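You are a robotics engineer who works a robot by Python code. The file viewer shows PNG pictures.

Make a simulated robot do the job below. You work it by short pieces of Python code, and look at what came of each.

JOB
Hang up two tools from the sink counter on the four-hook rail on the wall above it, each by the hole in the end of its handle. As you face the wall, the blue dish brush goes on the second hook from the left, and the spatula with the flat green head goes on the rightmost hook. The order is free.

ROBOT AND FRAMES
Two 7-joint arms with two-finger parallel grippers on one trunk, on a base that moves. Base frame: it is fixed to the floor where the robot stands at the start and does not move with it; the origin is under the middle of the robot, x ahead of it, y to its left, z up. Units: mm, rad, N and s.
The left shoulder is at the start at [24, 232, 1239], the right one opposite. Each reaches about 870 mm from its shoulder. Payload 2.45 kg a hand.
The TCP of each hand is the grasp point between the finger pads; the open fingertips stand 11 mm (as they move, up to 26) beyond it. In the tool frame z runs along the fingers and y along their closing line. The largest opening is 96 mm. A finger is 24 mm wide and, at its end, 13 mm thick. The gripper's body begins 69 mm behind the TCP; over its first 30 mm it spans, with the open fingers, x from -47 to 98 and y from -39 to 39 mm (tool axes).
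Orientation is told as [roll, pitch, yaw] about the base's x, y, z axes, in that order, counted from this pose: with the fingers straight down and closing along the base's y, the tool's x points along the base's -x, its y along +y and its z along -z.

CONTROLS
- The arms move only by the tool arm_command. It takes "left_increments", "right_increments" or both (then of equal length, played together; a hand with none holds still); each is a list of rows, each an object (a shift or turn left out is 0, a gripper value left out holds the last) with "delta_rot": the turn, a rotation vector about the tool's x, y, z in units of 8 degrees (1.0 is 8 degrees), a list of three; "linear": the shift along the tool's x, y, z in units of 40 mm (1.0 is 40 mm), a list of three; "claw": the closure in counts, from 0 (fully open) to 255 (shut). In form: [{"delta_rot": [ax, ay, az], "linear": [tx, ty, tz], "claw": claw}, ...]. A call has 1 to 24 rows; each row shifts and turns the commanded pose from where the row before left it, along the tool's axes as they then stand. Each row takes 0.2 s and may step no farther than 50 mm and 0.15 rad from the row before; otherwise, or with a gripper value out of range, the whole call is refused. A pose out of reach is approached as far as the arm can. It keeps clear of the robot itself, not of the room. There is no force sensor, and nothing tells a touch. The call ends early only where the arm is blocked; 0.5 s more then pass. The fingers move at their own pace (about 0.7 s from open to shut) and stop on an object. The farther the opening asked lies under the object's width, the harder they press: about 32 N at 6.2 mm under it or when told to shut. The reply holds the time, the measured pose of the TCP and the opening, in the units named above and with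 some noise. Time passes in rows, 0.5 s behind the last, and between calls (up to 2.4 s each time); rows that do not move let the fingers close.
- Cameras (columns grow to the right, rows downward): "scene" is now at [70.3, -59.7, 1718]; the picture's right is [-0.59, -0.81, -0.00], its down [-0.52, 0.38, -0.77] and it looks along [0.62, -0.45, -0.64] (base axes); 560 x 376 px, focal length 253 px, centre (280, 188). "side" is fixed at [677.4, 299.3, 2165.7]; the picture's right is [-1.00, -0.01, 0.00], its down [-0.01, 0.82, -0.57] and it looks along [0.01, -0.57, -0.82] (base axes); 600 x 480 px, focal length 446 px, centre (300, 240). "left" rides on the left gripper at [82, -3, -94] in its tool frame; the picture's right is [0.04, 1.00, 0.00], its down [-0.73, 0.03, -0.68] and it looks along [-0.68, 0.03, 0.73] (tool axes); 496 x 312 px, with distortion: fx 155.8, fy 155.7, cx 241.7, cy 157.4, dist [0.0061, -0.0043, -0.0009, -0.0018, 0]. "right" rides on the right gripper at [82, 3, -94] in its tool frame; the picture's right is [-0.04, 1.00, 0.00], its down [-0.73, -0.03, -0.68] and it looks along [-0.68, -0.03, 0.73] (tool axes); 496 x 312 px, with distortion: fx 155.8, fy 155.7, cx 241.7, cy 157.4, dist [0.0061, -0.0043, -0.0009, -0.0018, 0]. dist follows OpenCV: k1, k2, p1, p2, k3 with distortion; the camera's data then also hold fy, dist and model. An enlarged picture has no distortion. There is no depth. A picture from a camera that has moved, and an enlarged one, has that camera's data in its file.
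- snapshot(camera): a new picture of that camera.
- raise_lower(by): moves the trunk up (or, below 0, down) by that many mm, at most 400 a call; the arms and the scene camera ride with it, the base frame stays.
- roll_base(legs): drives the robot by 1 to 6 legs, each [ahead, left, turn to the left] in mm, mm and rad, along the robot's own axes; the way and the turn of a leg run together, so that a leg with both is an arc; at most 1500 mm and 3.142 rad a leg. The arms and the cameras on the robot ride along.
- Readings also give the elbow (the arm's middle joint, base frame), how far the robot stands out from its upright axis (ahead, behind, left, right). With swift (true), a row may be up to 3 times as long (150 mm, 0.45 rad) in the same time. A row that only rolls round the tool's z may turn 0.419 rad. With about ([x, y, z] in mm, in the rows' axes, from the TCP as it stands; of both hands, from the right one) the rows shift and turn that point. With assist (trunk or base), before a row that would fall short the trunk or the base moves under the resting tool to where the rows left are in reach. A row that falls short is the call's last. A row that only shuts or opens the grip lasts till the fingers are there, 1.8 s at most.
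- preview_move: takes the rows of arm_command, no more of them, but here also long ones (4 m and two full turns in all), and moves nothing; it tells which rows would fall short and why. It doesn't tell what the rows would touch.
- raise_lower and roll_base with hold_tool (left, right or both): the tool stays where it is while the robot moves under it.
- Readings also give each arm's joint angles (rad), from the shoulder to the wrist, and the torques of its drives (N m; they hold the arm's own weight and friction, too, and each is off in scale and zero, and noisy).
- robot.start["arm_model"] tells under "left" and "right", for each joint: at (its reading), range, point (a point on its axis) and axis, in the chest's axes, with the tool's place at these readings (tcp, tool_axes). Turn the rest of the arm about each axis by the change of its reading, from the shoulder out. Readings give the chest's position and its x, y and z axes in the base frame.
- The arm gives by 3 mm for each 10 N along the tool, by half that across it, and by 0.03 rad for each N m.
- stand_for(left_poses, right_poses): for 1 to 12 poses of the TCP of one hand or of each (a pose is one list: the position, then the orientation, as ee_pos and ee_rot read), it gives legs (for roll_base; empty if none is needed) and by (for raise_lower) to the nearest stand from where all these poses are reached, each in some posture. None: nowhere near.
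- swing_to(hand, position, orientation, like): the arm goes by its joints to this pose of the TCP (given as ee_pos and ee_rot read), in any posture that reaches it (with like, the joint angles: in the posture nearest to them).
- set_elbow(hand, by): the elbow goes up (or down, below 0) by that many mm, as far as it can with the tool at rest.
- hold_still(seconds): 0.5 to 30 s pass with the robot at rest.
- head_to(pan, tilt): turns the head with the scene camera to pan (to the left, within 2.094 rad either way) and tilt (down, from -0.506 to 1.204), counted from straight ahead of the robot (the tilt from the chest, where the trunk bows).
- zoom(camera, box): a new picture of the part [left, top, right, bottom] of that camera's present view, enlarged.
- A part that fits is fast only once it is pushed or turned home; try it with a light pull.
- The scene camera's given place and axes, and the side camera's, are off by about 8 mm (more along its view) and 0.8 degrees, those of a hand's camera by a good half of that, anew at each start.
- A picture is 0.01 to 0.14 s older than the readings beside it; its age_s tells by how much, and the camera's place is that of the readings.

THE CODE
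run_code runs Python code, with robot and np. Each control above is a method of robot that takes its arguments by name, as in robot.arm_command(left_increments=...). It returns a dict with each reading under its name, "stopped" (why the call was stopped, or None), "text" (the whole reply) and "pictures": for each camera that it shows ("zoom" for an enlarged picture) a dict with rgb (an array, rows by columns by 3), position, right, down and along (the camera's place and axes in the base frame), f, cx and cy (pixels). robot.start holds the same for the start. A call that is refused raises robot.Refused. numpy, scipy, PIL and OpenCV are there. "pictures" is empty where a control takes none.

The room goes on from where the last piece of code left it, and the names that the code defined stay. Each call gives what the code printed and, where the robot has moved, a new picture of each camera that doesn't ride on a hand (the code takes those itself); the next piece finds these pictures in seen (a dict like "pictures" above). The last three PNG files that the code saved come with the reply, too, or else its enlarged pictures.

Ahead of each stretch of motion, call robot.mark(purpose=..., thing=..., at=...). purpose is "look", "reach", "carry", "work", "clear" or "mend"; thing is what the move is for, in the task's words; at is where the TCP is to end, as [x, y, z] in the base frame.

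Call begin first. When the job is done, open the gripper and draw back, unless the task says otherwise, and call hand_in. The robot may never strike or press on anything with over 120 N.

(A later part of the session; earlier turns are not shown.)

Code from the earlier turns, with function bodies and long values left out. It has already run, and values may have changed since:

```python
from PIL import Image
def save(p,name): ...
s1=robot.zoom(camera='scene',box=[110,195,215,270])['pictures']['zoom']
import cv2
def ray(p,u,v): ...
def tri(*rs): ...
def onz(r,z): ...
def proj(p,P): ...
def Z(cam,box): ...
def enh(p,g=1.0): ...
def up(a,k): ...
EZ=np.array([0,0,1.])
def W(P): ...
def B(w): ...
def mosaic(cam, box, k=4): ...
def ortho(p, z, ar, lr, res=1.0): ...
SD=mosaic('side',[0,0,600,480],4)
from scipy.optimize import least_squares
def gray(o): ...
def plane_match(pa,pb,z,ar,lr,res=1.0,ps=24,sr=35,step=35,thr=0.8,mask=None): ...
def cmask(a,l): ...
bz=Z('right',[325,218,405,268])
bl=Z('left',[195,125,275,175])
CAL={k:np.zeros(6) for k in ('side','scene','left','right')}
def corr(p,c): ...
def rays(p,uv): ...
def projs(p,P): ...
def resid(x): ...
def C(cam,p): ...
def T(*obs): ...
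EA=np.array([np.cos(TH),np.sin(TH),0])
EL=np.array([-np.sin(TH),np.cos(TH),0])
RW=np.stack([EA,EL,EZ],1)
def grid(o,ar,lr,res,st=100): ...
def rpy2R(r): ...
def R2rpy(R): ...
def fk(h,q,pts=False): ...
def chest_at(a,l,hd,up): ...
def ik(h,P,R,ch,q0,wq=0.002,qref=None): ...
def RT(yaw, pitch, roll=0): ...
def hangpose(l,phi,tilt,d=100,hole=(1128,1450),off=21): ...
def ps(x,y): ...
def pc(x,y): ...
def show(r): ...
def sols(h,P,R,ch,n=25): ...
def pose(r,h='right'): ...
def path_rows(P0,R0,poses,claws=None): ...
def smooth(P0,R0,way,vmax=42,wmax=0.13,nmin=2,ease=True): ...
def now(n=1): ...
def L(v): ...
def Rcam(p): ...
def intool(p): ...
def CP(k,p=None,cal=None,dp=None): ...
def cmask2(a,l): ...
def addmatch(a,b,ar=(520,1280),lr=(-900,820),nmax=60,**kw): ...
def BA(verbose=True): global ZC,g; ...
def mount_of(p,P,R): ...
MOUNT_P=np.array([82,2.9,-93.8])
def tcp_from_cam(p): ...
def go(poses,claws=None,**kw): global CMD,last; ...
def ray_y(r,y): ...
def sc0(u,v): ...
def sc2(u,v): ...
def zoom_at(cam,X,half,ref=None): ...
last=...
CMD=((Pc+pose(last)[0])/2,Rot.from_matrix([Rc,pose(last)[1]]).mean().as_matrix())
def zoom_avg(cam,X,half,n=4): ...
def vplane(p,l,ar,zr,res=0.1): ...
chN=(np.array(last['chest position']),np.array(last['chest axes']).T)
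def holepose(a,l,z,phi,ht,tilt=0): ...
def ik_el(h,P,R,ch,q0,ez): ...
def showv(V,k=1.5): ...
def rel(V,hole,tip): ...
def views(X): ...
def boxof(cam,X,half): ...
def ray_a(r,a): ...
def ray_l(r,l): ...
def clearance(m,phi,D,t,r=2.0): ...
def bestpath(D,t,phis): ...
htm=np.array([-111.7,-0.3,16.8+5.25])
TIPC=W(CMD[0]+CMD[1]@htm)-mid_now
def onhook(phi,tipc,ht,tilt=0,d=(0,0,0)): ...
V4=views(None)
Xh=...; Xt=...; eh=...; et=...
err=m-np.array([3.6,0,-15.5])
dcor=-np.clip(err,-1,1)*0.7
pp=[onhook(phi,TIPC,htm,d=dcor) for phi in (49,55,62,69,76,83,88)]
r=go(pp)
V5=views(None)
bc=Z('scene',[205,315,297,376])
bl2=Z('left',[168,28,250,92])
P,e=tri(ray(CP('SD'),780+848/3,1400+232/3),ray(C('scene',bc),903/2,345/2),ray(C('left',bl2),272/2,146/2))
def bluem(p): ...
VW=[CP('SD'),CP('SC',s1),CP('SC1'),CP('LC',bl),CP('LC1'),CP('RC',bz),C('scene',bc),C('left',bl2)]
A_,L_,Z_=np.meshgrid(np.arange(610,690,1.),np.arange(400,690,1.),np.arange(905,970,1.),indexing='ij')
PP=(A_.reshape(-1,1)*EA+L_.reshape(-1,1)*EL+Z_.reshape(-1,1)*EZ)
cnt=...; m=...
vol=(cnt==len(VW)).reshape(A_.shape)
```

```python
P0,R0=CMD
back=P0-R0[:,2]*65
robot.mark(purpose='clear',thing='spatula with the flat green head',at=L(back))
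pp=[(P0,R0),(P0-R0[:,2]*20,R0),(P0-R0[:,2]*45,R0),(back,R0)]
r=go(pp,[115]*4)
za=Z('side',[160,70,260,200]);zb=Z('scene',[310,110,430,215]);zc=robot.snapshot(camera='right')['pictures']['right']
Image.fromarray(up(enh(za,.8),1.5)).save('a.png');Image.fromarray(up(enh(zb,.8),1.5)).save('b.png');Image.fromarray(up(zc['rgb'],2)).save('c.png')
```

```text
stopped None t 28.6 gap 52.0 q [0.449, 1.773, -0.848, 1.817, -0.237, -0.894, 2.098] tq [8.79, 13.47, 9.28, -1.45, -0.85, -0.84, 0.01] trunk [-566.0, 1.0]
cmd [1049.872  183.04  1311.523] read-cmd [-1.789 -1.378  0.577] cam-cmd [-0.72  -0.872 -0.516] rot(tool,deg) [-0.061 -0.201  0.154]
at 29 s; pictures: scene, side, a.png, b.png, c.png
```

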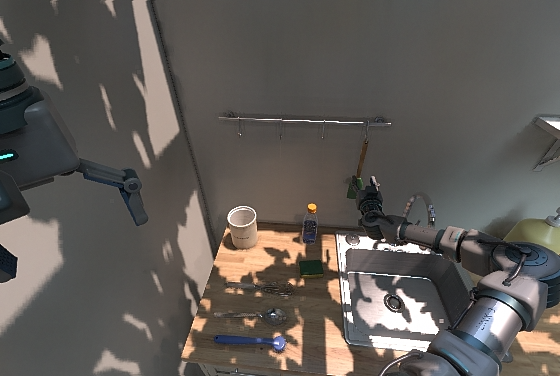

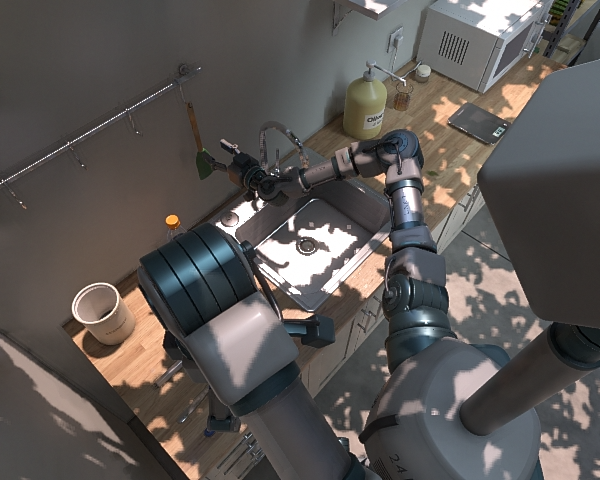

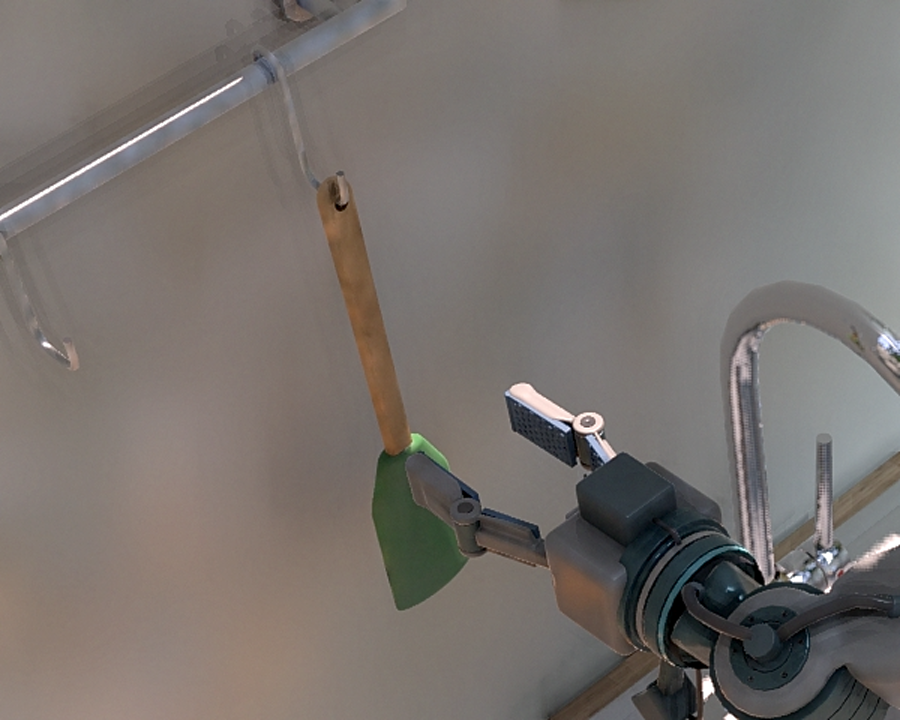

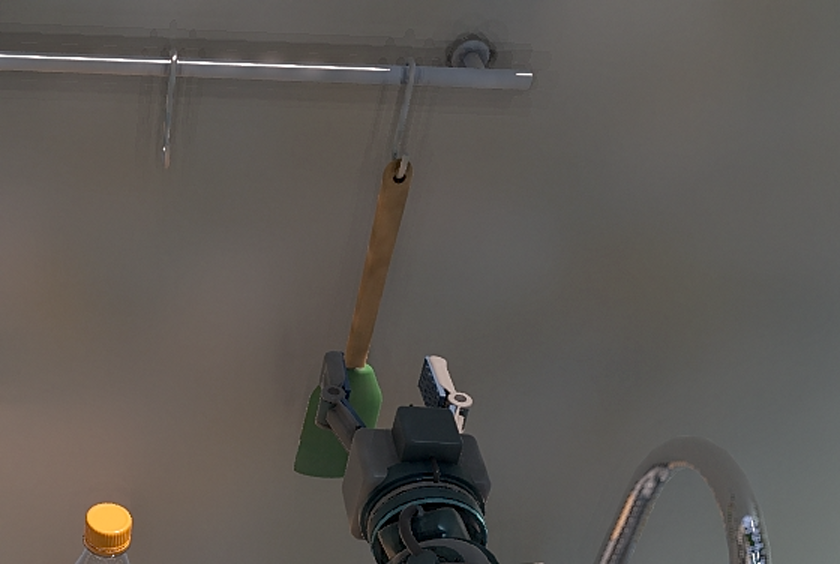

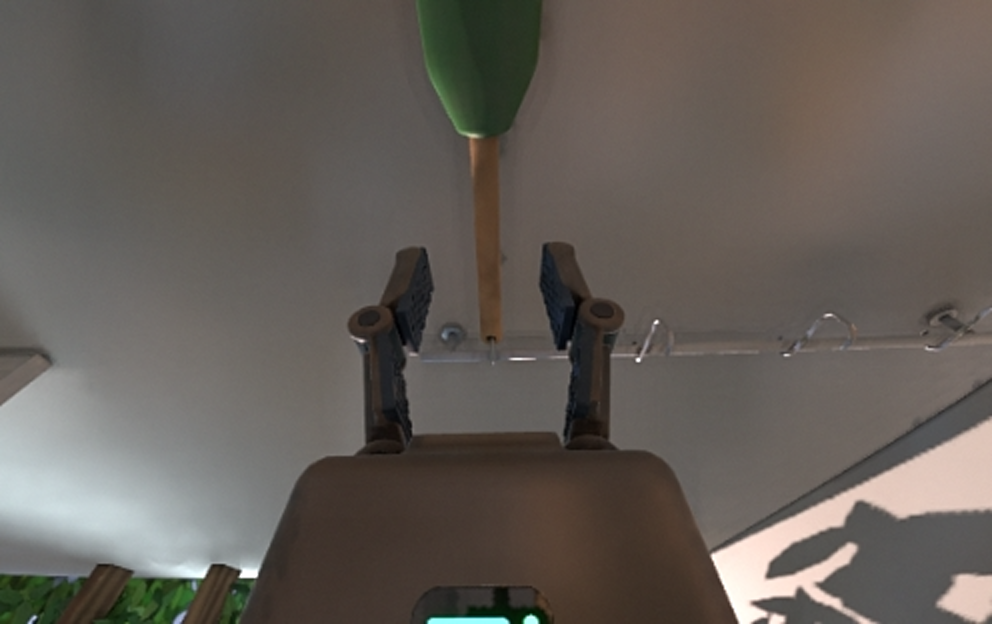

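```python
for uv,z in (((160,301),916),((380,315),926),((660,326),937),((830,338),944)): print(W(onz(ray(C('scene',bc),uv[0]/2,uv[1]/2),z)))
RB=RT(89.5,11)
GB=B([645,655-75,927])-RB[:,2]*14
preB=GB-RB[:,2]*100;print(W(GB),W(preB))
P0,R0=CMD
way=[(B([930,260,1265]),RT(22,68)),(B([740,450,1130]),RT(66,28)),(preB,RB)]
pp=smooth(P0,R0,way,vmax=45,wmax=0.14);print(len(pp))
print(robot.preview_move(right_increments=path_rows(P0,R0,pp+[(GB,RB)]))['text'])
q=np.array(last['right_joint angles'])
for p in pp[::2]+[(GB,RB)]:
    r_=ik('right',*p,chN,q);q=r_[0];print(np.round(W(p[0])),show(r_))
```

```text
[644.728 651.993 916.   ]
[643.577 587.869 926.   ]
[644.275 509.257 937.   ]
[643.234 462.471 944.   ]
[644.977 577.329 940.743] [ 644.81   558.249 1038.905]
16
every row is in reach
[1030.  195. 1305.] q=[ 0.44  1.81 -0.86  1.87 -0.21 -0.84  2.1 ] err=0.0,0.000 elbow=[ 613.  -13. 1459.]
[ 966.  235. 1280.] q=[ 0.43  1.96 -0.92  2.07 -0.15 -0.68  2.11] err=0.0,0.000 elbow=[ 591.  -18. 1502.]
[ 906.  279. 1253.] q=[ 0.33  2.04 -0.86  2.2  -0.07 -0.53  2.04] err=0.0,0.000 elbow=[ 585.   -8. 1532.]
[ 853.  327. 1221.] q=[ 0.07  2.12 -0.66  2.29  0.04 -0.44  1.94] err=0.0,0.000 elbow=[ 604.   27. 1562.]
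[ 803.  378. 1185.] q=[-0.26  2.24 -0.39  2.31  0.13 -0.35  1.91] err=0.0,0.000 elbow=[ 637.   92. 1587.]
[ 755.  432. 1144.] q=[-0.57  2.43 -0.14  2.28  0.2  -0.25  1.93] err=0.0,0.000 elbow=[ 668.  184. 1596.]
[ 707.  488. 1099.] q=[-0.83  2.55  0.14  2.21  0.77 -0.26  1.36] err=0.0,0.000 elbow=[ 693.  258. 1568.]
[ 657.  544. 1051.] q=[-1.13  2.55  0.5   2.08  1.27 -0.48  0.74] err=3.9,0.035 elbow=[ 720.  293. 1497.]
[645. 577. 941.] q=[-1.13  2.55  0.31  2.07  0.79 -0.16  1.08] err=104.4,0.238 elbow=[ 721.  289. 1494.]
at 29 s; pictures: scene, side
```

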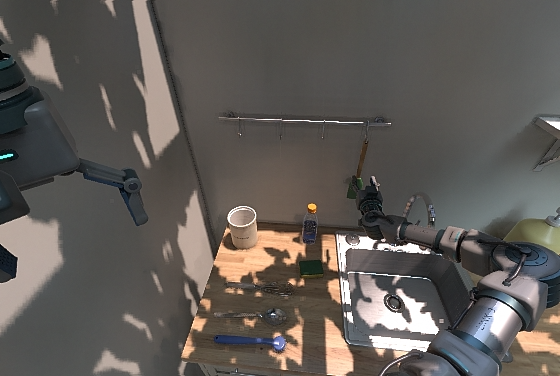

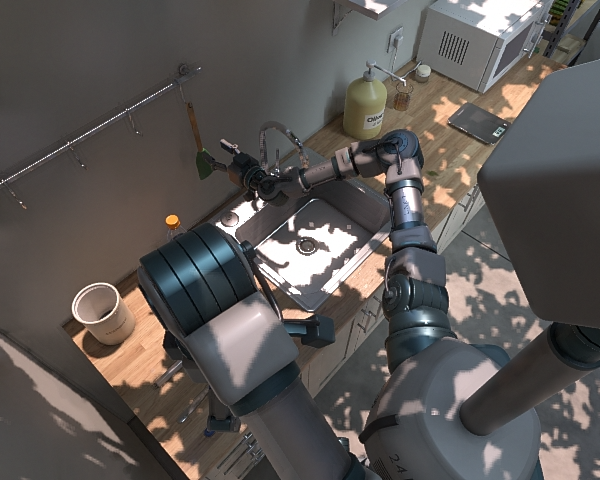

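```python
qn=np.array(last['right_joint angles'])
for ez in (1290,1340,1390):
    r_=ik_el('right',preB,RB,chN,np.array([1.2,0.75,-1.8,1.9,1.0,-1.0,0.4]),ez);print(show(r_))
    for s_ in np.linspace(0,1,7):
        P,R,p,_=fk('right',qn+(r_[0]-qn)*s_,True);c,A=chN;print('   tcp',np.round(W(c+A@P)),'cam',np.round(W(c+A@(P+R@MOUNT_P))),'z',np.round(RW.T@A@R[:,2],2),'elbow',np.round(W(c+A@p[3])))
```

```text
q=[ 1.11  0.86 -1.5   2.02  1.12 -1.27  0.35] err=0.0,0.000 elbow=[ 719.  213. 1290.]
   tcp [1044.  183. 1316.] cam [ 948.  186. 1236.] z [ 1.   -0.   -0.03] elbow [ 619.  -11. 1447.]
   tcp [1022.  223. 1222.] cam [ 910.  224. 1168.] z [ 0.96 -0.02 -0.27] elbow [ 636.    1. 1400.]
   tcp [ 980.  291. 1141.] cam [ 859.  277. 1118.] z [ 0.86  0.03 -0.5 ] elbow [ 656.   25. 1358.]
   tcp [ 918.  373. 1082.] cam [ 800.  334. 1091.] z [ 0.7   0.12 -0.71] elbow [ 676.   61. 1325.]
   tcp [ 837.  454. 1047.] cam [ 741.  385. 1086.] z [ 0.48  0.21 -0.85] elbow [ 694.  106. 1302.]
   tcp [ 743.  520. 1034.] cam [ 687.  427. 1097.] z [ 0.23  0.24 -0.94] elbow [ 709.  158. 1290.]
   tcp [ 645.  558. 1039.] cam [ 641.  460. 1115.] z [ 0.    0.19 -0.98] elbow [ 719.  213. 1290.]
q=[ 1.37  0.85 -1.81  2.02  1.19 -1.11  0.43] err=0.0,0.000 elbow=[ 733.  229. 1340.]
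   tcp [1044.  183. 1316.] cam [ 948.  186. 1236.] z [ 1.   -0.   -0.03] elbow [ 619.  -11. 1447.]
   tcp [1019.  227. 1213.] cam [ 906.  227. 1162.] z [ 0.96  0.   -0.29] elbow [ 636.    1. 1398.]
   tcp [ 973.  305. 1129.] cam [ 851.  287. 1110.] z [ 0.84  0.09 -0.54] elbow [ 658.   28. 1358.]
   tcp [ 906.  395. 1074.] cam [ 791.  349. 1086.] z [ 0.66  0.2  -0.73] elbow [ 681.   68. 1331.]
   tcp [ 822.  478. 1045.] cam [ 732.  401. 1084.] z [ 0.43  0.28 -0.86] elbow [ 704.  117. 1318.]
   tcp [ 731.  535. 1036.] cam [ 680.  438. 1096.] z [ 0.19  0.29 -0.94] elbow [ 722.  172. 1322.]
   tcp [ 645.  558. 1039.] cam [ 641.  460. 1115.] z [ 0.    0.19 -0.98] elbow [ 733.  229. 1340.]
q=[ 1.6   0.78 -2.11  2.02  1.25 -0.93  0.51] err=0.0,0.000 elbow=[ 738.  253. 1390.]
   tcp [1044.  183. 1316.] cam [ 948.  186. 1236.] z [ 1.   -0.   -0.03] elbow [ 619.  -11. 1447.]
   tcp [1016.  236. 1201.] cam [ 900.  234. 1153.] z [ 0.95  0.03 -0.32] elbow [ 637.    2. 1395.]
   tcp [ 963.  328. 1115.] cam [ 841.  305. 1100.] z [ 0.81  0.16 -0.57] elbow [ 662.   34. 1355.]
   tcp [ 887.  428. 1064.] cam [ 776.  374. 1079.] z [ 0.6   0.29 -0.75] elbow [ 689.   80. 1333.]
   tcp [ 798.  510. 1042.] cam [ 715.  425. 1080.] z [ 0.36  0.37 -0.86] elbow [ 714.  136. 1332.]
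   tcp [ 711.  554. 1036.] cam [ 668.  452. 1094.] z [ 0.14  0.33 -0.93] elbow [ 732.  196. 1352.]
   tcp [ 645.  558. 1039.] cam [ 641.  460. 1115.] z [ 0.    0.19 -0.98] elbow [ 738.  253. 1390.]
at 29 s; pictures: none, as the robot has not moved
```

```python
robot.mark(purpose='reach',thing='blue dish brush',at=L(GB))
r=robot.swing_to(hand='right',position=L(preB),orientation=L(R2rpy(RB)),like=[1.2,0.86,-1.6,2.02,1.14,-1.22,0.38]);last=r
print(r['text']);CMD=(preB.copy(),RB.copy())
RC7=mosaic('right',[120,0,380,240],5);Image.fromarray(RC7['rgb']).save('a.png')
Pc,Rc=tcp_from_cam(RC7);print(W(Pc-preB),W(pose(r)[0]-preB))
bh7=Z('right',[220,138,272,178]);Image.fromarray(up(enh(bh7,.7),2)).save('b.png')
```

```text
t: 31.6
left_ee_pos: [752.2, 143.7, 1676.0]
left_ee_rot: [0.002, 0.0, -0.007]
left_finger_gap: 95.8
left_joint angles: [2.843, 0.01, -2.077, 0.97, -0.295, 2.011, -2.227]
left_joint torques: [11.26, 5.67, 1.26, -5.61, -0.1, -0.07, -0.06]
left_elbow: [573.7, 358.9, 1724.2]
right_ee_pos: [853.6, -17.3, 1039.0]
right_ee_rot: [0.004, -0.189, 0.828]
right_finger_gap: 52.0
right_joint angles: [1.211, 0.862, -1.618, 2.03, 1.141, -1.216, 0.389]
right_joint torques: [15.43, 0.93, 8.26, 2.02, -0.02, 0.18, 0.02]
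right_elbow: [682.4, -321.6, 1309.7]
trunk travel left (down, up): [-566.0, 1.0]
robot x, y, heading: [442.2, 146.3, -0.015]
stands out: [456.0, 312.0, 297.0, 541.0]
chest position: [441.1, 149.5, 1398.3]
chest axes: [[1.0, -0.0071, -0.002], [0.0071, 1.0, 0.0018], [0.002, -0.0018, 1.0]]
head pan, tilt: [-0.628, 0.691]
[ 1.011  0.031 -0.816] [-0.002  1.353  0.095]
at 32 s; pictures: scene, side, a.png, b.png
```

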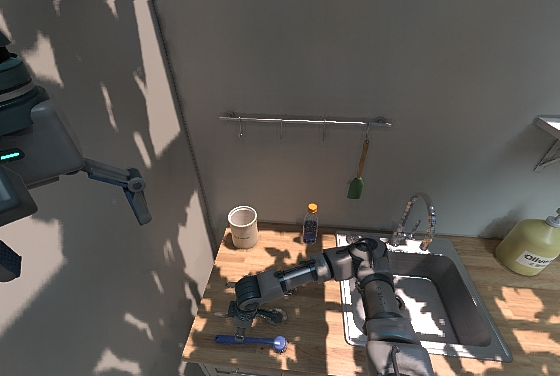

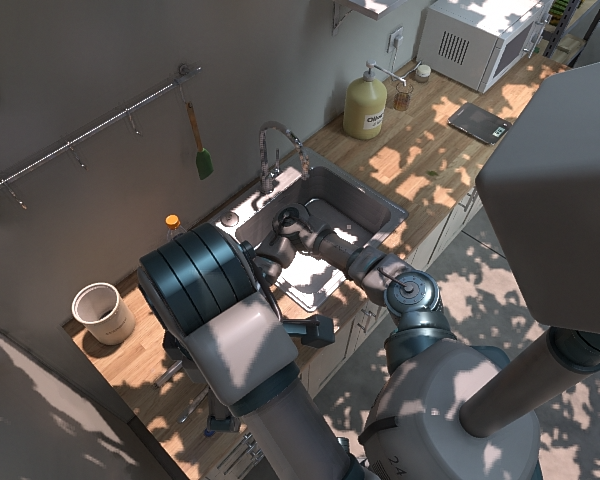

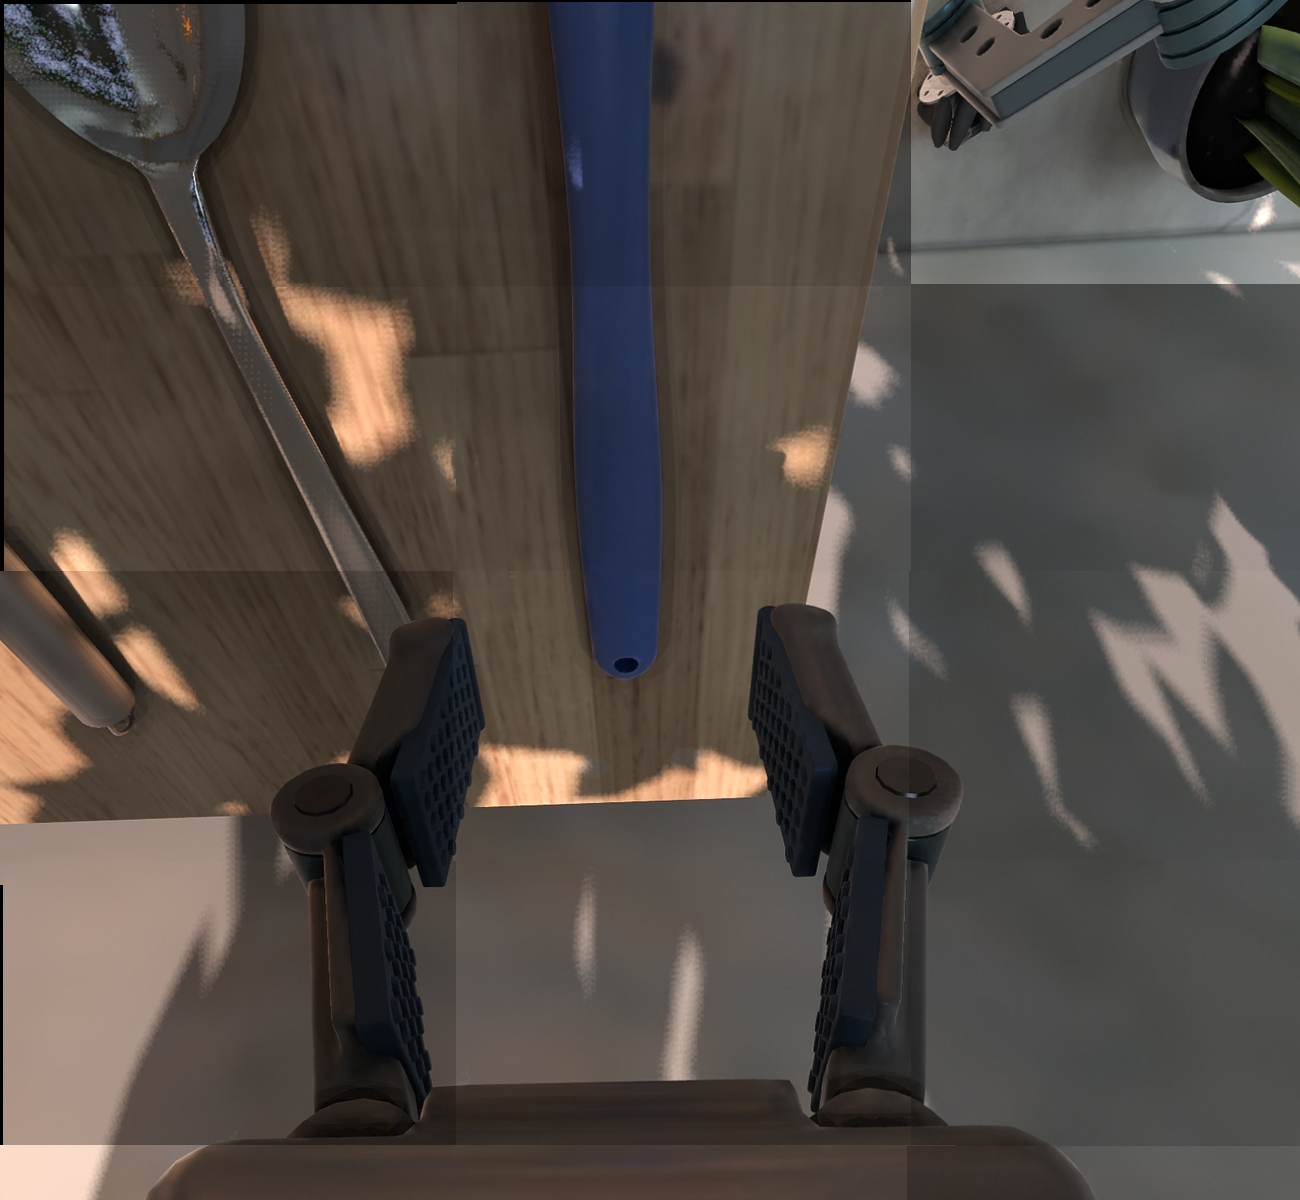

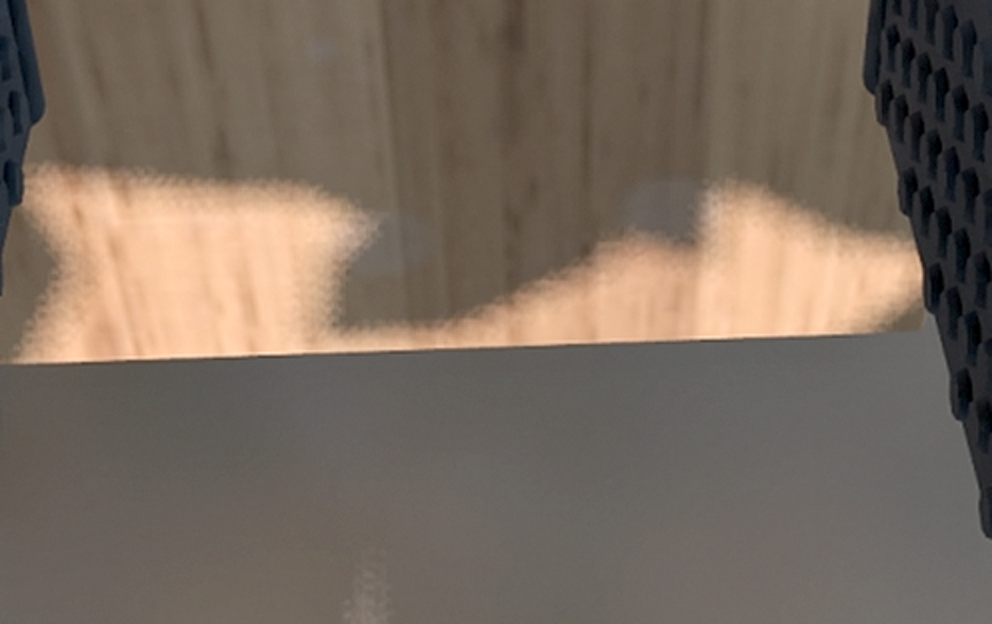

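```python
bh7=Z('right',[225,115,265,141]);Image.fromarray(up(enh(bh7,.7),2)).save('a.png')
r7=C('right',RC7)
obs=[ray(CP('SD'),780+159.5/3,1400+977/3),ray(C('scene',bc),143/2,291/2),ray(C('left',bl2),628/2,505/2),ray(r7,626,664)]
P,e=tri(*obs);print('hole',W(P),e);BH=P
# centre line from silhouettes: in each view, the middle of the blue outline across the handle
def centre_planes(p,l,z0):
    m=bluem(p).astype(np.float32)
    c=proj(p,B([644.5,l,z0]));t=proj(p,B([644.5,l+5,z0-0.8]))-c;t/=np.linalg.norm(t);n=np.array([-t[1],t[0]])
    sc=p['f']/((B([644.5,l,z0])-p['position'])@p['along']);s_=np.arange(-25*sc,25*sc,0.25)
    pts=c+s_[:,None]*n;v=cv2.remap(m,(pts[:,:1]-.5).astype(np.float32),(pts[:,1:]-.5).astype(np.float32),cv2.INTER_LINEAR)[:,0]>0.5
    if v.sum()<5: return None
    out=[]
    for k in (np.nonzero(v)[0][0],np.nonzero(v)[0][-1]):
        o,d=ray(p,*pts[k]);_,d2=ray(p,*(pts[k]+t*5));nn=np.cross(d,d2);nn/=np.linalg.norm(nn)
        if nn@(ray(p,*(pts[k]+n*3))[1]-d)<0: nn=-nn
        out.append((nn,nn@o))
    return out
VW2=[CP('SD'),CP('SC',s1),CP('LC',bl),C('scene',bc),C('left',bl2),r7,CP('RC',bz),CP('RC1'),CP('RC2')]
for l in (650,640,620,600,585,570,555,540,520,500,480):
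    z0=916+(655-l)*0.155;E=[centre_planes(p,l,z0) for p in VW2[:7]];E=[e for e in E if e]
    def f(x):
        c=B([x[0],l,x[1]]);r=[]
        for e in E:
            for sg,(nn,d) in zip((-1,1),e):
                w=W(nn);r.append(d-nn@c-sg*np.hypot(w[0]*x[2],w[2]*x[3]))
        return np.array(r)
    s_=least_squares(f,[644,z0,11,8],loss='soft_l1',f_scale=0.5);print(l,s_.x,np.round(s_.fun,1))
```

```text
hole [645.112 655.197 921.333] [1.3158294013471856, 0.8382624564181355, 0.42149234923192486, 0.8235746927834473]
650 [645.108 915.572  12.148   7.299] [ 1.5  1.   0.1  0.9  0.1  0.6 -0.4 -0.5 -0.4 -0.2  0.  -1.8 -0.2 -0.6]
640 [645.038 916.715  12.413   7.986] [ 1.3  0.9 -0.2  0.8  0.2  0.4 -0.4 -0.2 -0.3 -0.3  0.1 -1.4 -0.1 -0.4]
620 [644.92  918.036  12.506   9.509] [ 1.1  1.5  0.6  0.4  0.5  0.6 -0.3 -0.1 -0.7 -0.6 -0.3 -1.  -0.7 -0.7]
600 [645.113 919.865  12.518  10.26 ] [ 0.9  0.9  1.   0.4  0.4  0.5 -0.1 -0.1 -0.6 -0.3 -0.6 -1.3 -1.1 -0.9]
585 [644.997 922.045  12.273   9.869] [ 0.8  1.3  0.9  0.6  0.7  0.4 -0.1 -0.2 -0.8 -0.3 -0.6 -1.4 -1.6 -1. ]
570 [644.895 924.575  11.599  10.16 ] [ 1.1  1.1  1.   0.6  0.7  0.6 -0.1 -0.  -0.8 -0.8 -0.7 -1.4 -3.  -2. ]
555 [644.686 928.01   10.325   9.307] [ 0.7  1.4  0.8  0.9  0.8  0.4 -0.1 -0.  -1.2 -0.8 -0.7 -1.3 -6.6 -1.7]
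540 [644.75  931.58    9.201   8.222] [ 0.7  1.2  0.6  0.9  0.9  0.4 -0.1 -0.1 -0.8 -0.5 -1.  -1.5 -9.1 -1.6]
520 [644.167 936.965   8.398   6.521] [ 0.9  1.4  0.5  0.8  0.1  0.6  0.1 -0.2 -0.8 -0.5 -0.5 -1.4 -0.5 -1.1]
500 [643.833 940.749   8.331   5.866] [ 1.1  1.4  0.6  0.5  0.2  0.5 -0.1 -0.2 -0.8 -0.3 -0.3 -1.1 -0.5 -0.7]
480 [645.845 937.614   8.793  10.364] [ 0.2  0.6  2.8  0.4  2.8  0.4 -0.5 -0.6 -1.4 -0.9 -0.7 -0.3]
at 32 s; pictures: a.png
```

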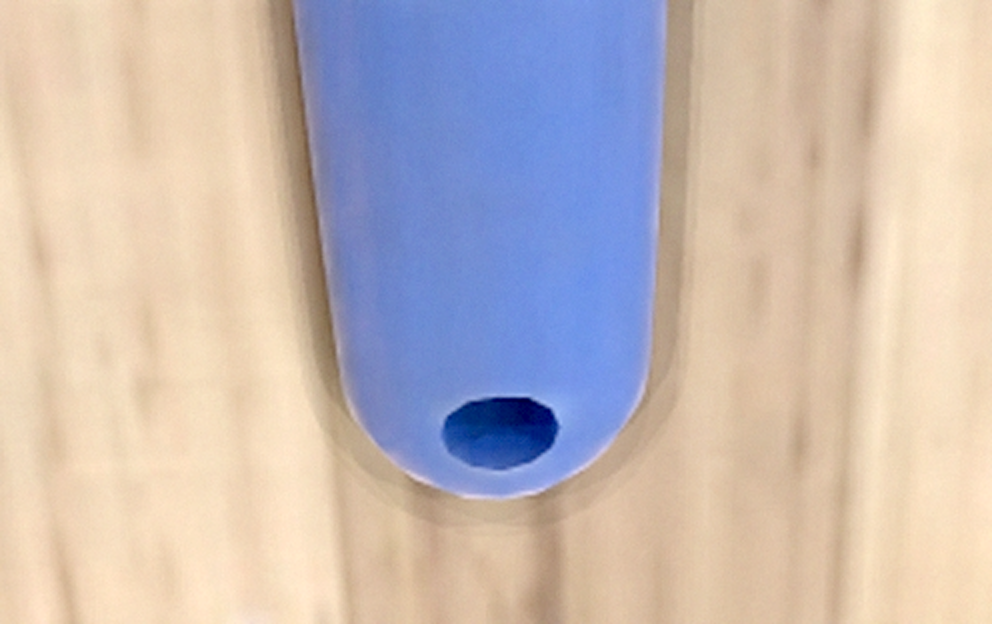

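```python
GB=B([645.0,583,923.0])-RB[:,2]*15.5;print(W(GB))
robot.mark(purpose='reach',thing='blue dish brush',at=L(GB))
P0,R0=CMD
pp=[(P0+(GB-P0)*s_,RB) for s_ in (0.2,0.5,0.77,0.93,1.0,1.0)]
r=go(pp,[115]*5+[255])
RC8=mosaic('right',[180,0,320,230],6);Image.fromarray(RC8['rgb']).save('a.png')
bh8=Z('right',[225,155,265,181]);
bc8=Z('scene',[205,315,297,376]);Image.fromarray(up(enh(bc8,.8),2)).save('b.png')
```

```text
[644.974 580.043 938.215]
stopped None t 33.7 gap 25.0 q [1.066, 0.73, -1.682, 1.782, 1.016, -1.051, 0.354] tq [15.26, 1.17, 7.16, 3.37, 0.02, 0.01, 0.1] trunk [-566.0, 1.0]
cmd [644.974 580.043 938.215] read-cmd [ 1.099 -0.964 -0.415] cam-cmd [ 2.664 -0.447  0.52 ] rot(tool,deg) [-0.195  0.073 -0.044]
at 34 s; pictures: scene, side, a.png, b.png
```

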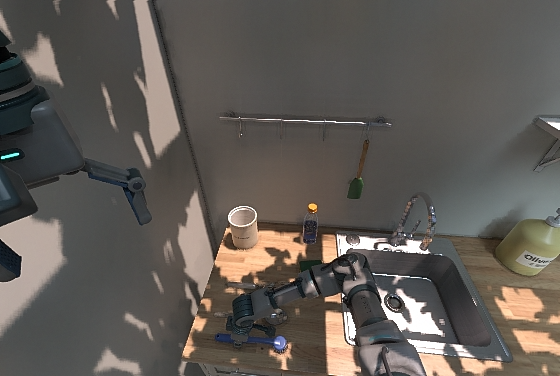

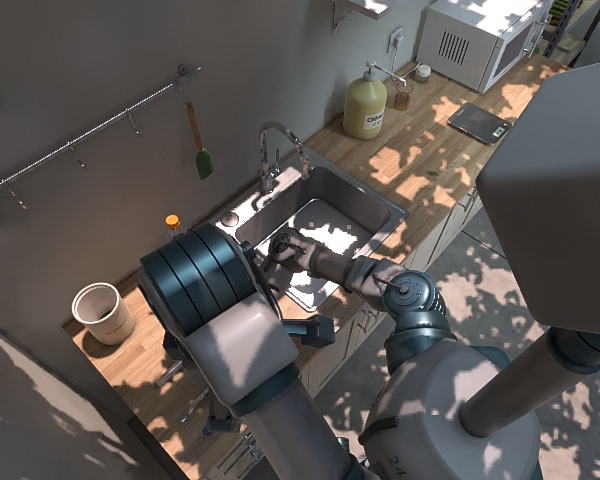

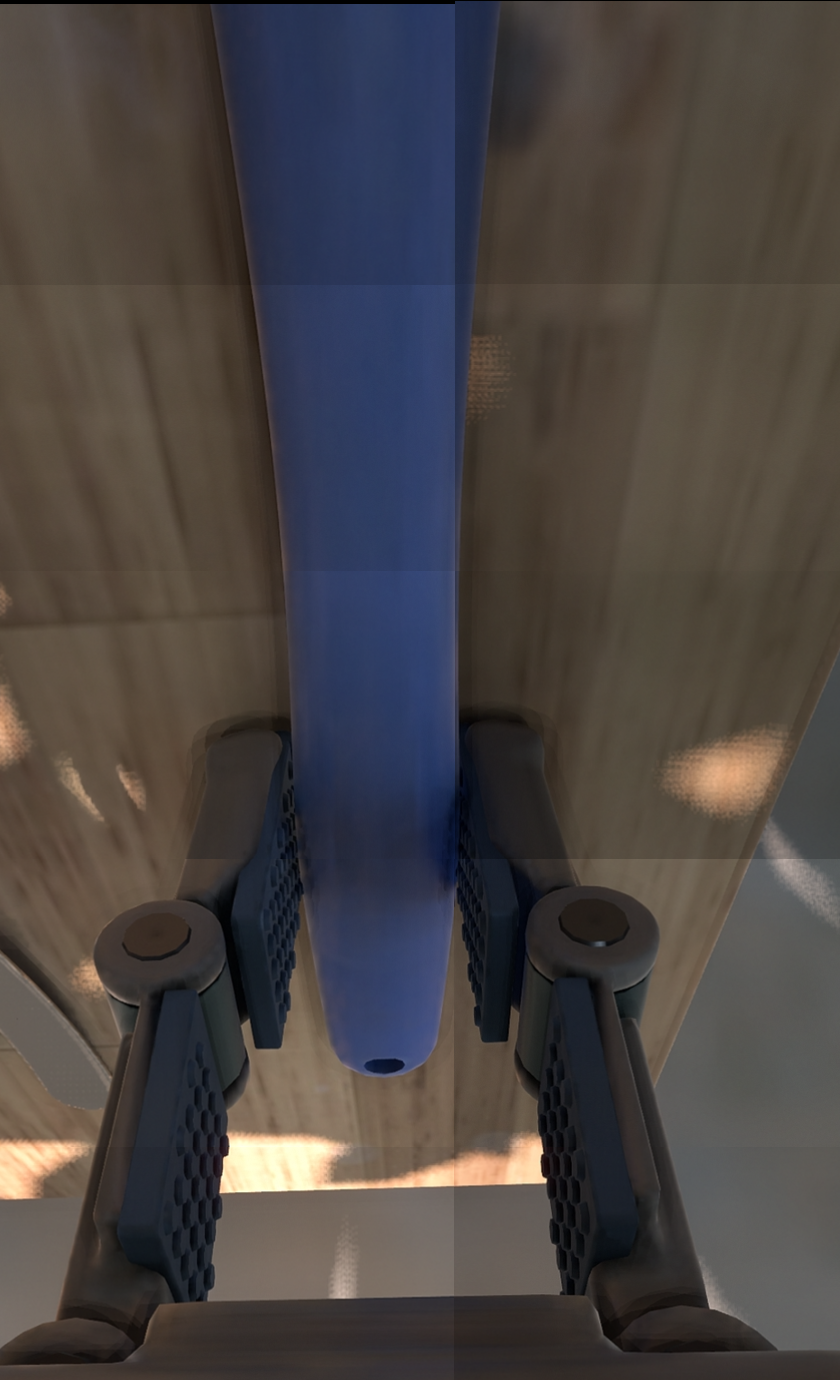

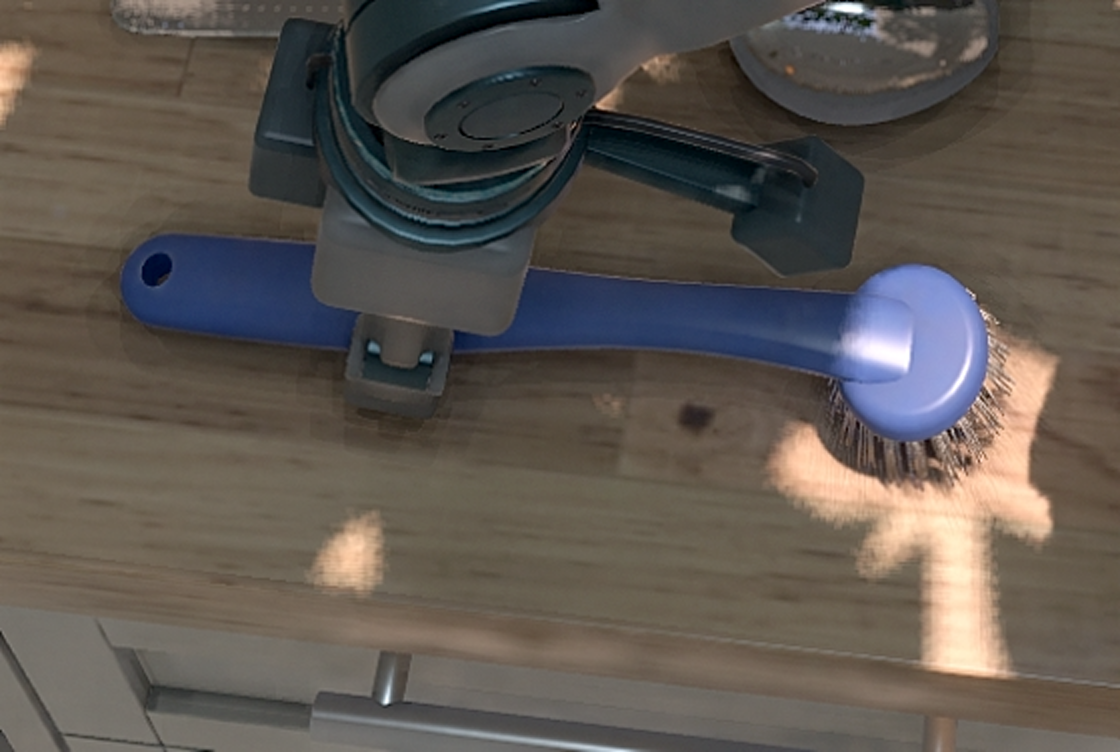

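```python
q=corr(intool(RC8),CAL['right']);o,d=ray(q,384.5,1065.5)
hb_t=o+d*(-70.5-o[0])/d[0];print('hole top in tool',hb_t)
Pc,Rc=tcp_from_cam(RC8);X,e=tri(ray(C('right',RC8),384.5,1065.5),ray(C('scene',bc8),155.5/2,269.5/2));print(Rc.T@(X-Pc),e,W(X))
TIP2=np.array([1126.5,482.5,1439.3])
def hp(tipw,off,yaw,pitch,ht):
    R=RT(yaw,pitch);y=np.radians(yaw)
    w=np.array(tipw)+np.array([off[0]*np.cos(y)-off[1]*np.sin(y),off[0]*np.sin(y)+off[1]*np.cos(y),off[2]])
    return B(w)-R@ht,R
stop1=hp(TIP2,(-42,0,0),26,25,hb_t)
P0,R0=CMD
way=[(P0+[0,0,75],R0),(B([790,525,1225]),RT(60,18)),stop1]
pp=smooth(P0,R0,way,vmax=44);print(len(pp))
chk=[hp(TIP2,(-2,0,18),26,25,hb_t),hp(TIP2,(0,0,0),26,25,hb_t),hp(TIP2,(0,0,-5),10,35,hb_t),hp(TIP2,(0,0,-12),0,60,hb_t),hp(TIP2,(8,0,-20),0,102,hb_t)]
print(robot.preview_move(right_increments=path_rows(P0,R0,pp+chk))['text'])
q=np.array(last['right_joint angles'])
for p in pp[::3]+[stop1]+chk:
    r_=ik('right',*p,chN,q);q=r_[0];print(np.round(W(p[0])),show(r_))
```

```text
hole top in tool [-70.5    -1.178  29.561]
[-71.259  -1.282  30.143] [0.09245352985032265, 0.09245352985070168] [649.424 655.265 922.643]
17
every row is in reach
[644. 581. 963.] q=[ 1.1   0.74 -1.67  1.83  1.04 -1.1   0.37] err=0.0,0.000 elbow=[ 714.  249. 1271.]
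[ 666.  572. 1080.] q=[ 1.27  0.87 -1.56  2.02  1.18 -1.26  0.5 ] err=0.0,0.000 elbow=[ 729.  219. 1324.]
[ 741.  544. 1178.] q=[ 1.41  1.02 -1.43  2.    1.34 -1.36  0.54] err=0.0,0.000 elbow=[ 729.  173. 1368.]
[ 832.  508. 1265.] q=[ 1.54  1.1  -1.35  1.82  1.44 -1.47  0.5 ] err=0.0,0.000 elbow=[ 724.  149. 1398.]
[ 920.  473. 1346.] q=[ 1.68  1.06 -1.31  1.53  1.42 -1.59  0.45] err=0.0,0.000 elbow=[ 726.  158. 1425.]
[1005.  438. 1423.] q=[ 1.84  0.93 -1.32  1.08  1.33 -1.66  0.35] err=0.0,0.000 elbow=[ 728.  199. 1465.]
[1020.  432. 1436.] q=[ 1.87  0.89 -1.32  0.98  1.31 -1.66  0.32] err=0.0,0.000 elbow=[ 728.  211. 1474.]
[1056.  449. 1454.] q=[ 1.93  0.66 -1.35  0.51  1.27 -1.6   0.09] err=0.0,0.000 elbow=[ 718.  285. 1506.]
[1057.  450. 1436.] q=[ 1.89  0.7  -1.35  0.59  1.28 -1.58  0.13] err=0.0,0.000 elbow=[ 723.  274. 1493.]
[1053.  471. 1418.] q=[ 1.81  0.81 -1.37  0.99  1.11 -1.5   0.66] err=0.0,0.000 elbow=[ 731.  240. 1464.]
[1066.  484. 1381.] q=[ 1.65  0.91 -1.44  1.34  0.62 -1.33  1.18] err=0.0,0.000 elbow=[ 736.  211. 1420.]
[1120.  484. 1344.] q=[ 1.45  0.86 -1.66  1.17 -0.35 -1.12  1.9 ] err=0.0,0.000 elbow=[ 736.  230. 1363.]
at 34 s; pictures: scene, side
```

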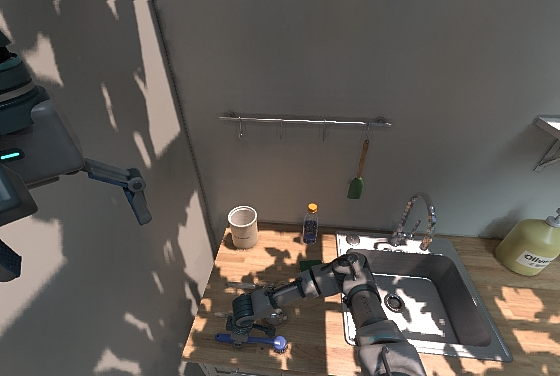

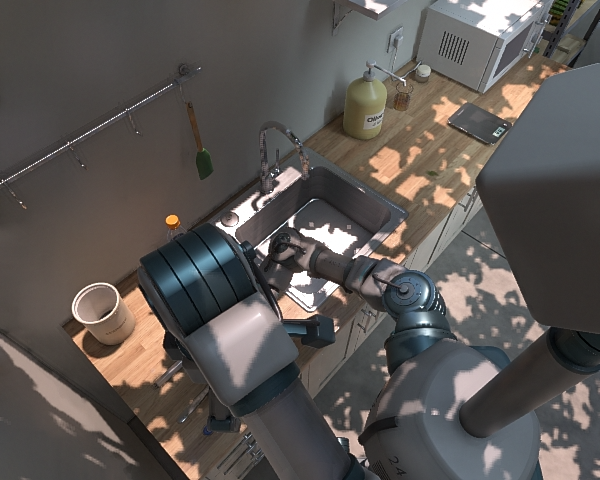

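```python
robot.mark(purpose='carry',thing='blue dish brush',at=L(chk[-1][0]))
r=go(pp)
BOX={c:boxof(c,B([1112,474,1440]),26) for c in ('side','scene')}
def views(X=None):
    return dict(side=Z('side',BOX['side']),scene=Z('scene',BOX['scene']),right=Z('right',[210,160,280,214]))
U1=views();showv(U1)
RC9=mosaic('right',[180,0,320,230],6)
```

```text
stopped None t 38.2 gap 0.1 q [1.861, 0.895, -1.307, 1.011, 1.302, -1.674, 0.33] tq [19.01, -4.22, 6.79, 1.12, -0.24, 0.41, 0.08] trunk [-566.0, 1.0]
cmd [1019.577  431.661 1436.297] read-cmd [-0.588  1.534 -0.197] cam-cmd [ 0.875  2.911 -0.841] rot(tool,deg) [-0.183  0.294 -0.219]
at 38 s; pictures: scene, side, a.png, b.png, c.png
```

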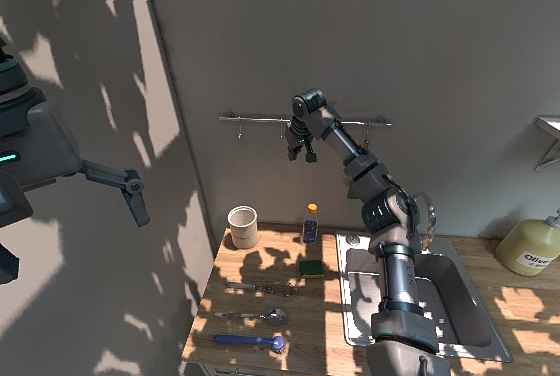

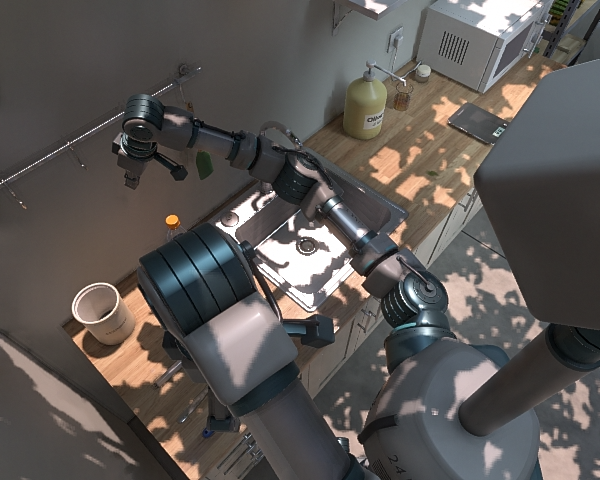

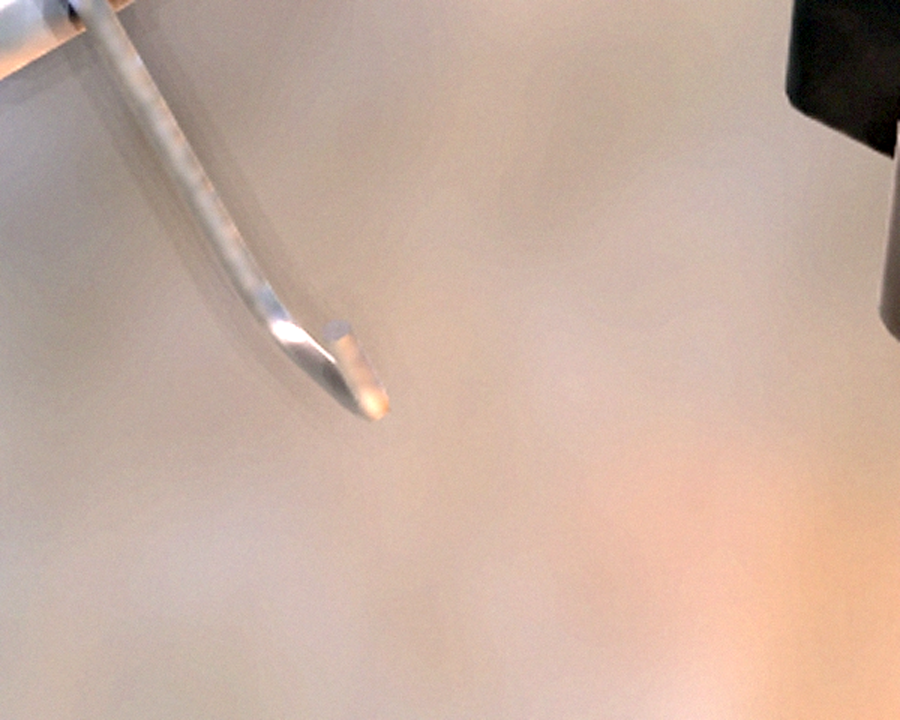

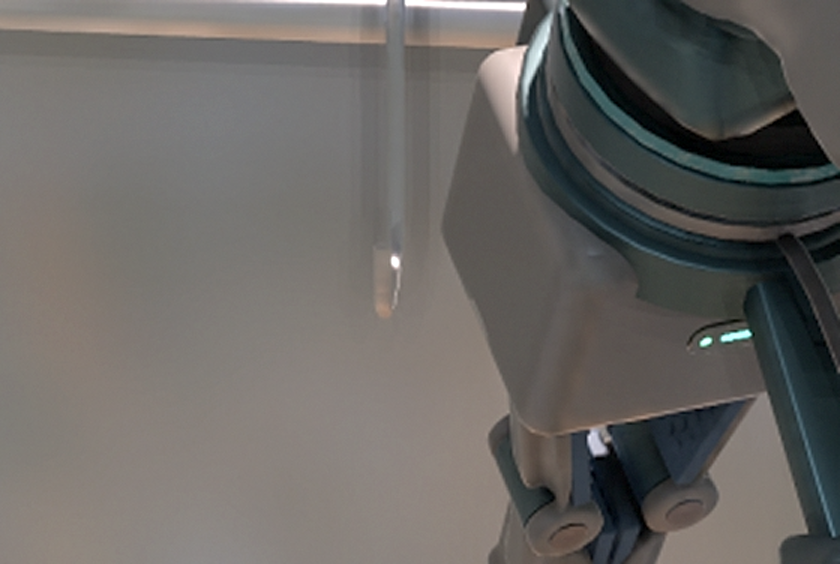

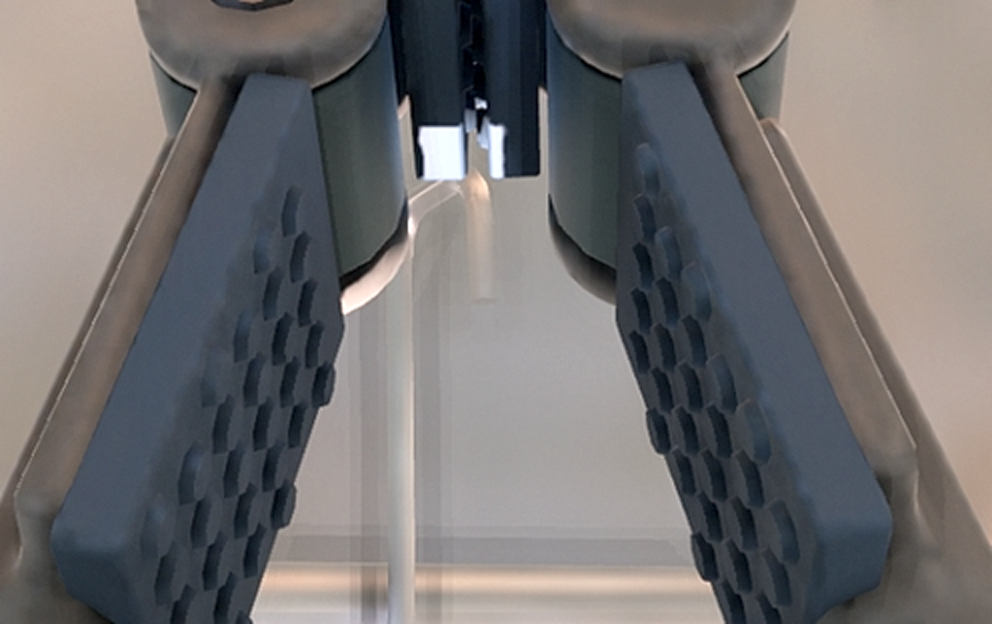

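```python
bc9=Z('scene',[205,315,297,376]);bl9=Z('left',[168,28,250,92])
Image.fromarray(up(enh(bc9,.8),2)).save('a.png');Image.fromarray(up(enh(bl9,.8),2)).save('b.png')
g8=enh({'rgb':RC8['rgb'][660:1120,160:600]},0.6);Image.fromarray(up(g8,2.5)).save('c.png')
print(last['text'])
```

```text
t: 38.2
left_ee_pos: [752.2, 143.8, 1676.1]
left_ee_rot: [0.002, 0.0, -0.007]
left_finger_gap: 95.8
left_joint angles: [2.845, 0.017, -2.079, 0.983, -0.295, 2.005, -2.227]
left_joint torques: [10.92, 5.08, 1.17, -5.91, -0.03, -0.06, -0.05]
left_elbow: [571.5, 358.7, 1725.9]
right_ee_pos: [1046.4, -362.0, 1436.1]
right_ee_rot: [0.003, -0.432, -0.278]
right_finger_gap: 0.1
right_joint angles: [1.861, 0.895, -1.307, 1.011, 1.302, -1.674, 0.33]
right_joint torques: [19.01, -4.22, 6.79, 1.12, -0.24, 0.41, 0.08]
right_elbow: [677.9, -334.4, 1476.7]
right joints allow a turn about the tool's z of: [2.618, -3.316]
trunk travel left (down, up): [-566.0, 1.0]
robot x, y, heading: [442.2, 146.4, -0.015]
stands out: [637.0, 311.0, 296.0, 560.0]
chest position: [441.6, 147.5, 1397.6]
chest axes: [[1.0, -0.0072, -0.0023], [0.0072, 1.0, 0.0029], [0.0022, -0.0029, 1.0]]
head pan, tilt: [-0.628, 0.691]
at 38 s; pictures: a.png, b.png, c.png
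```

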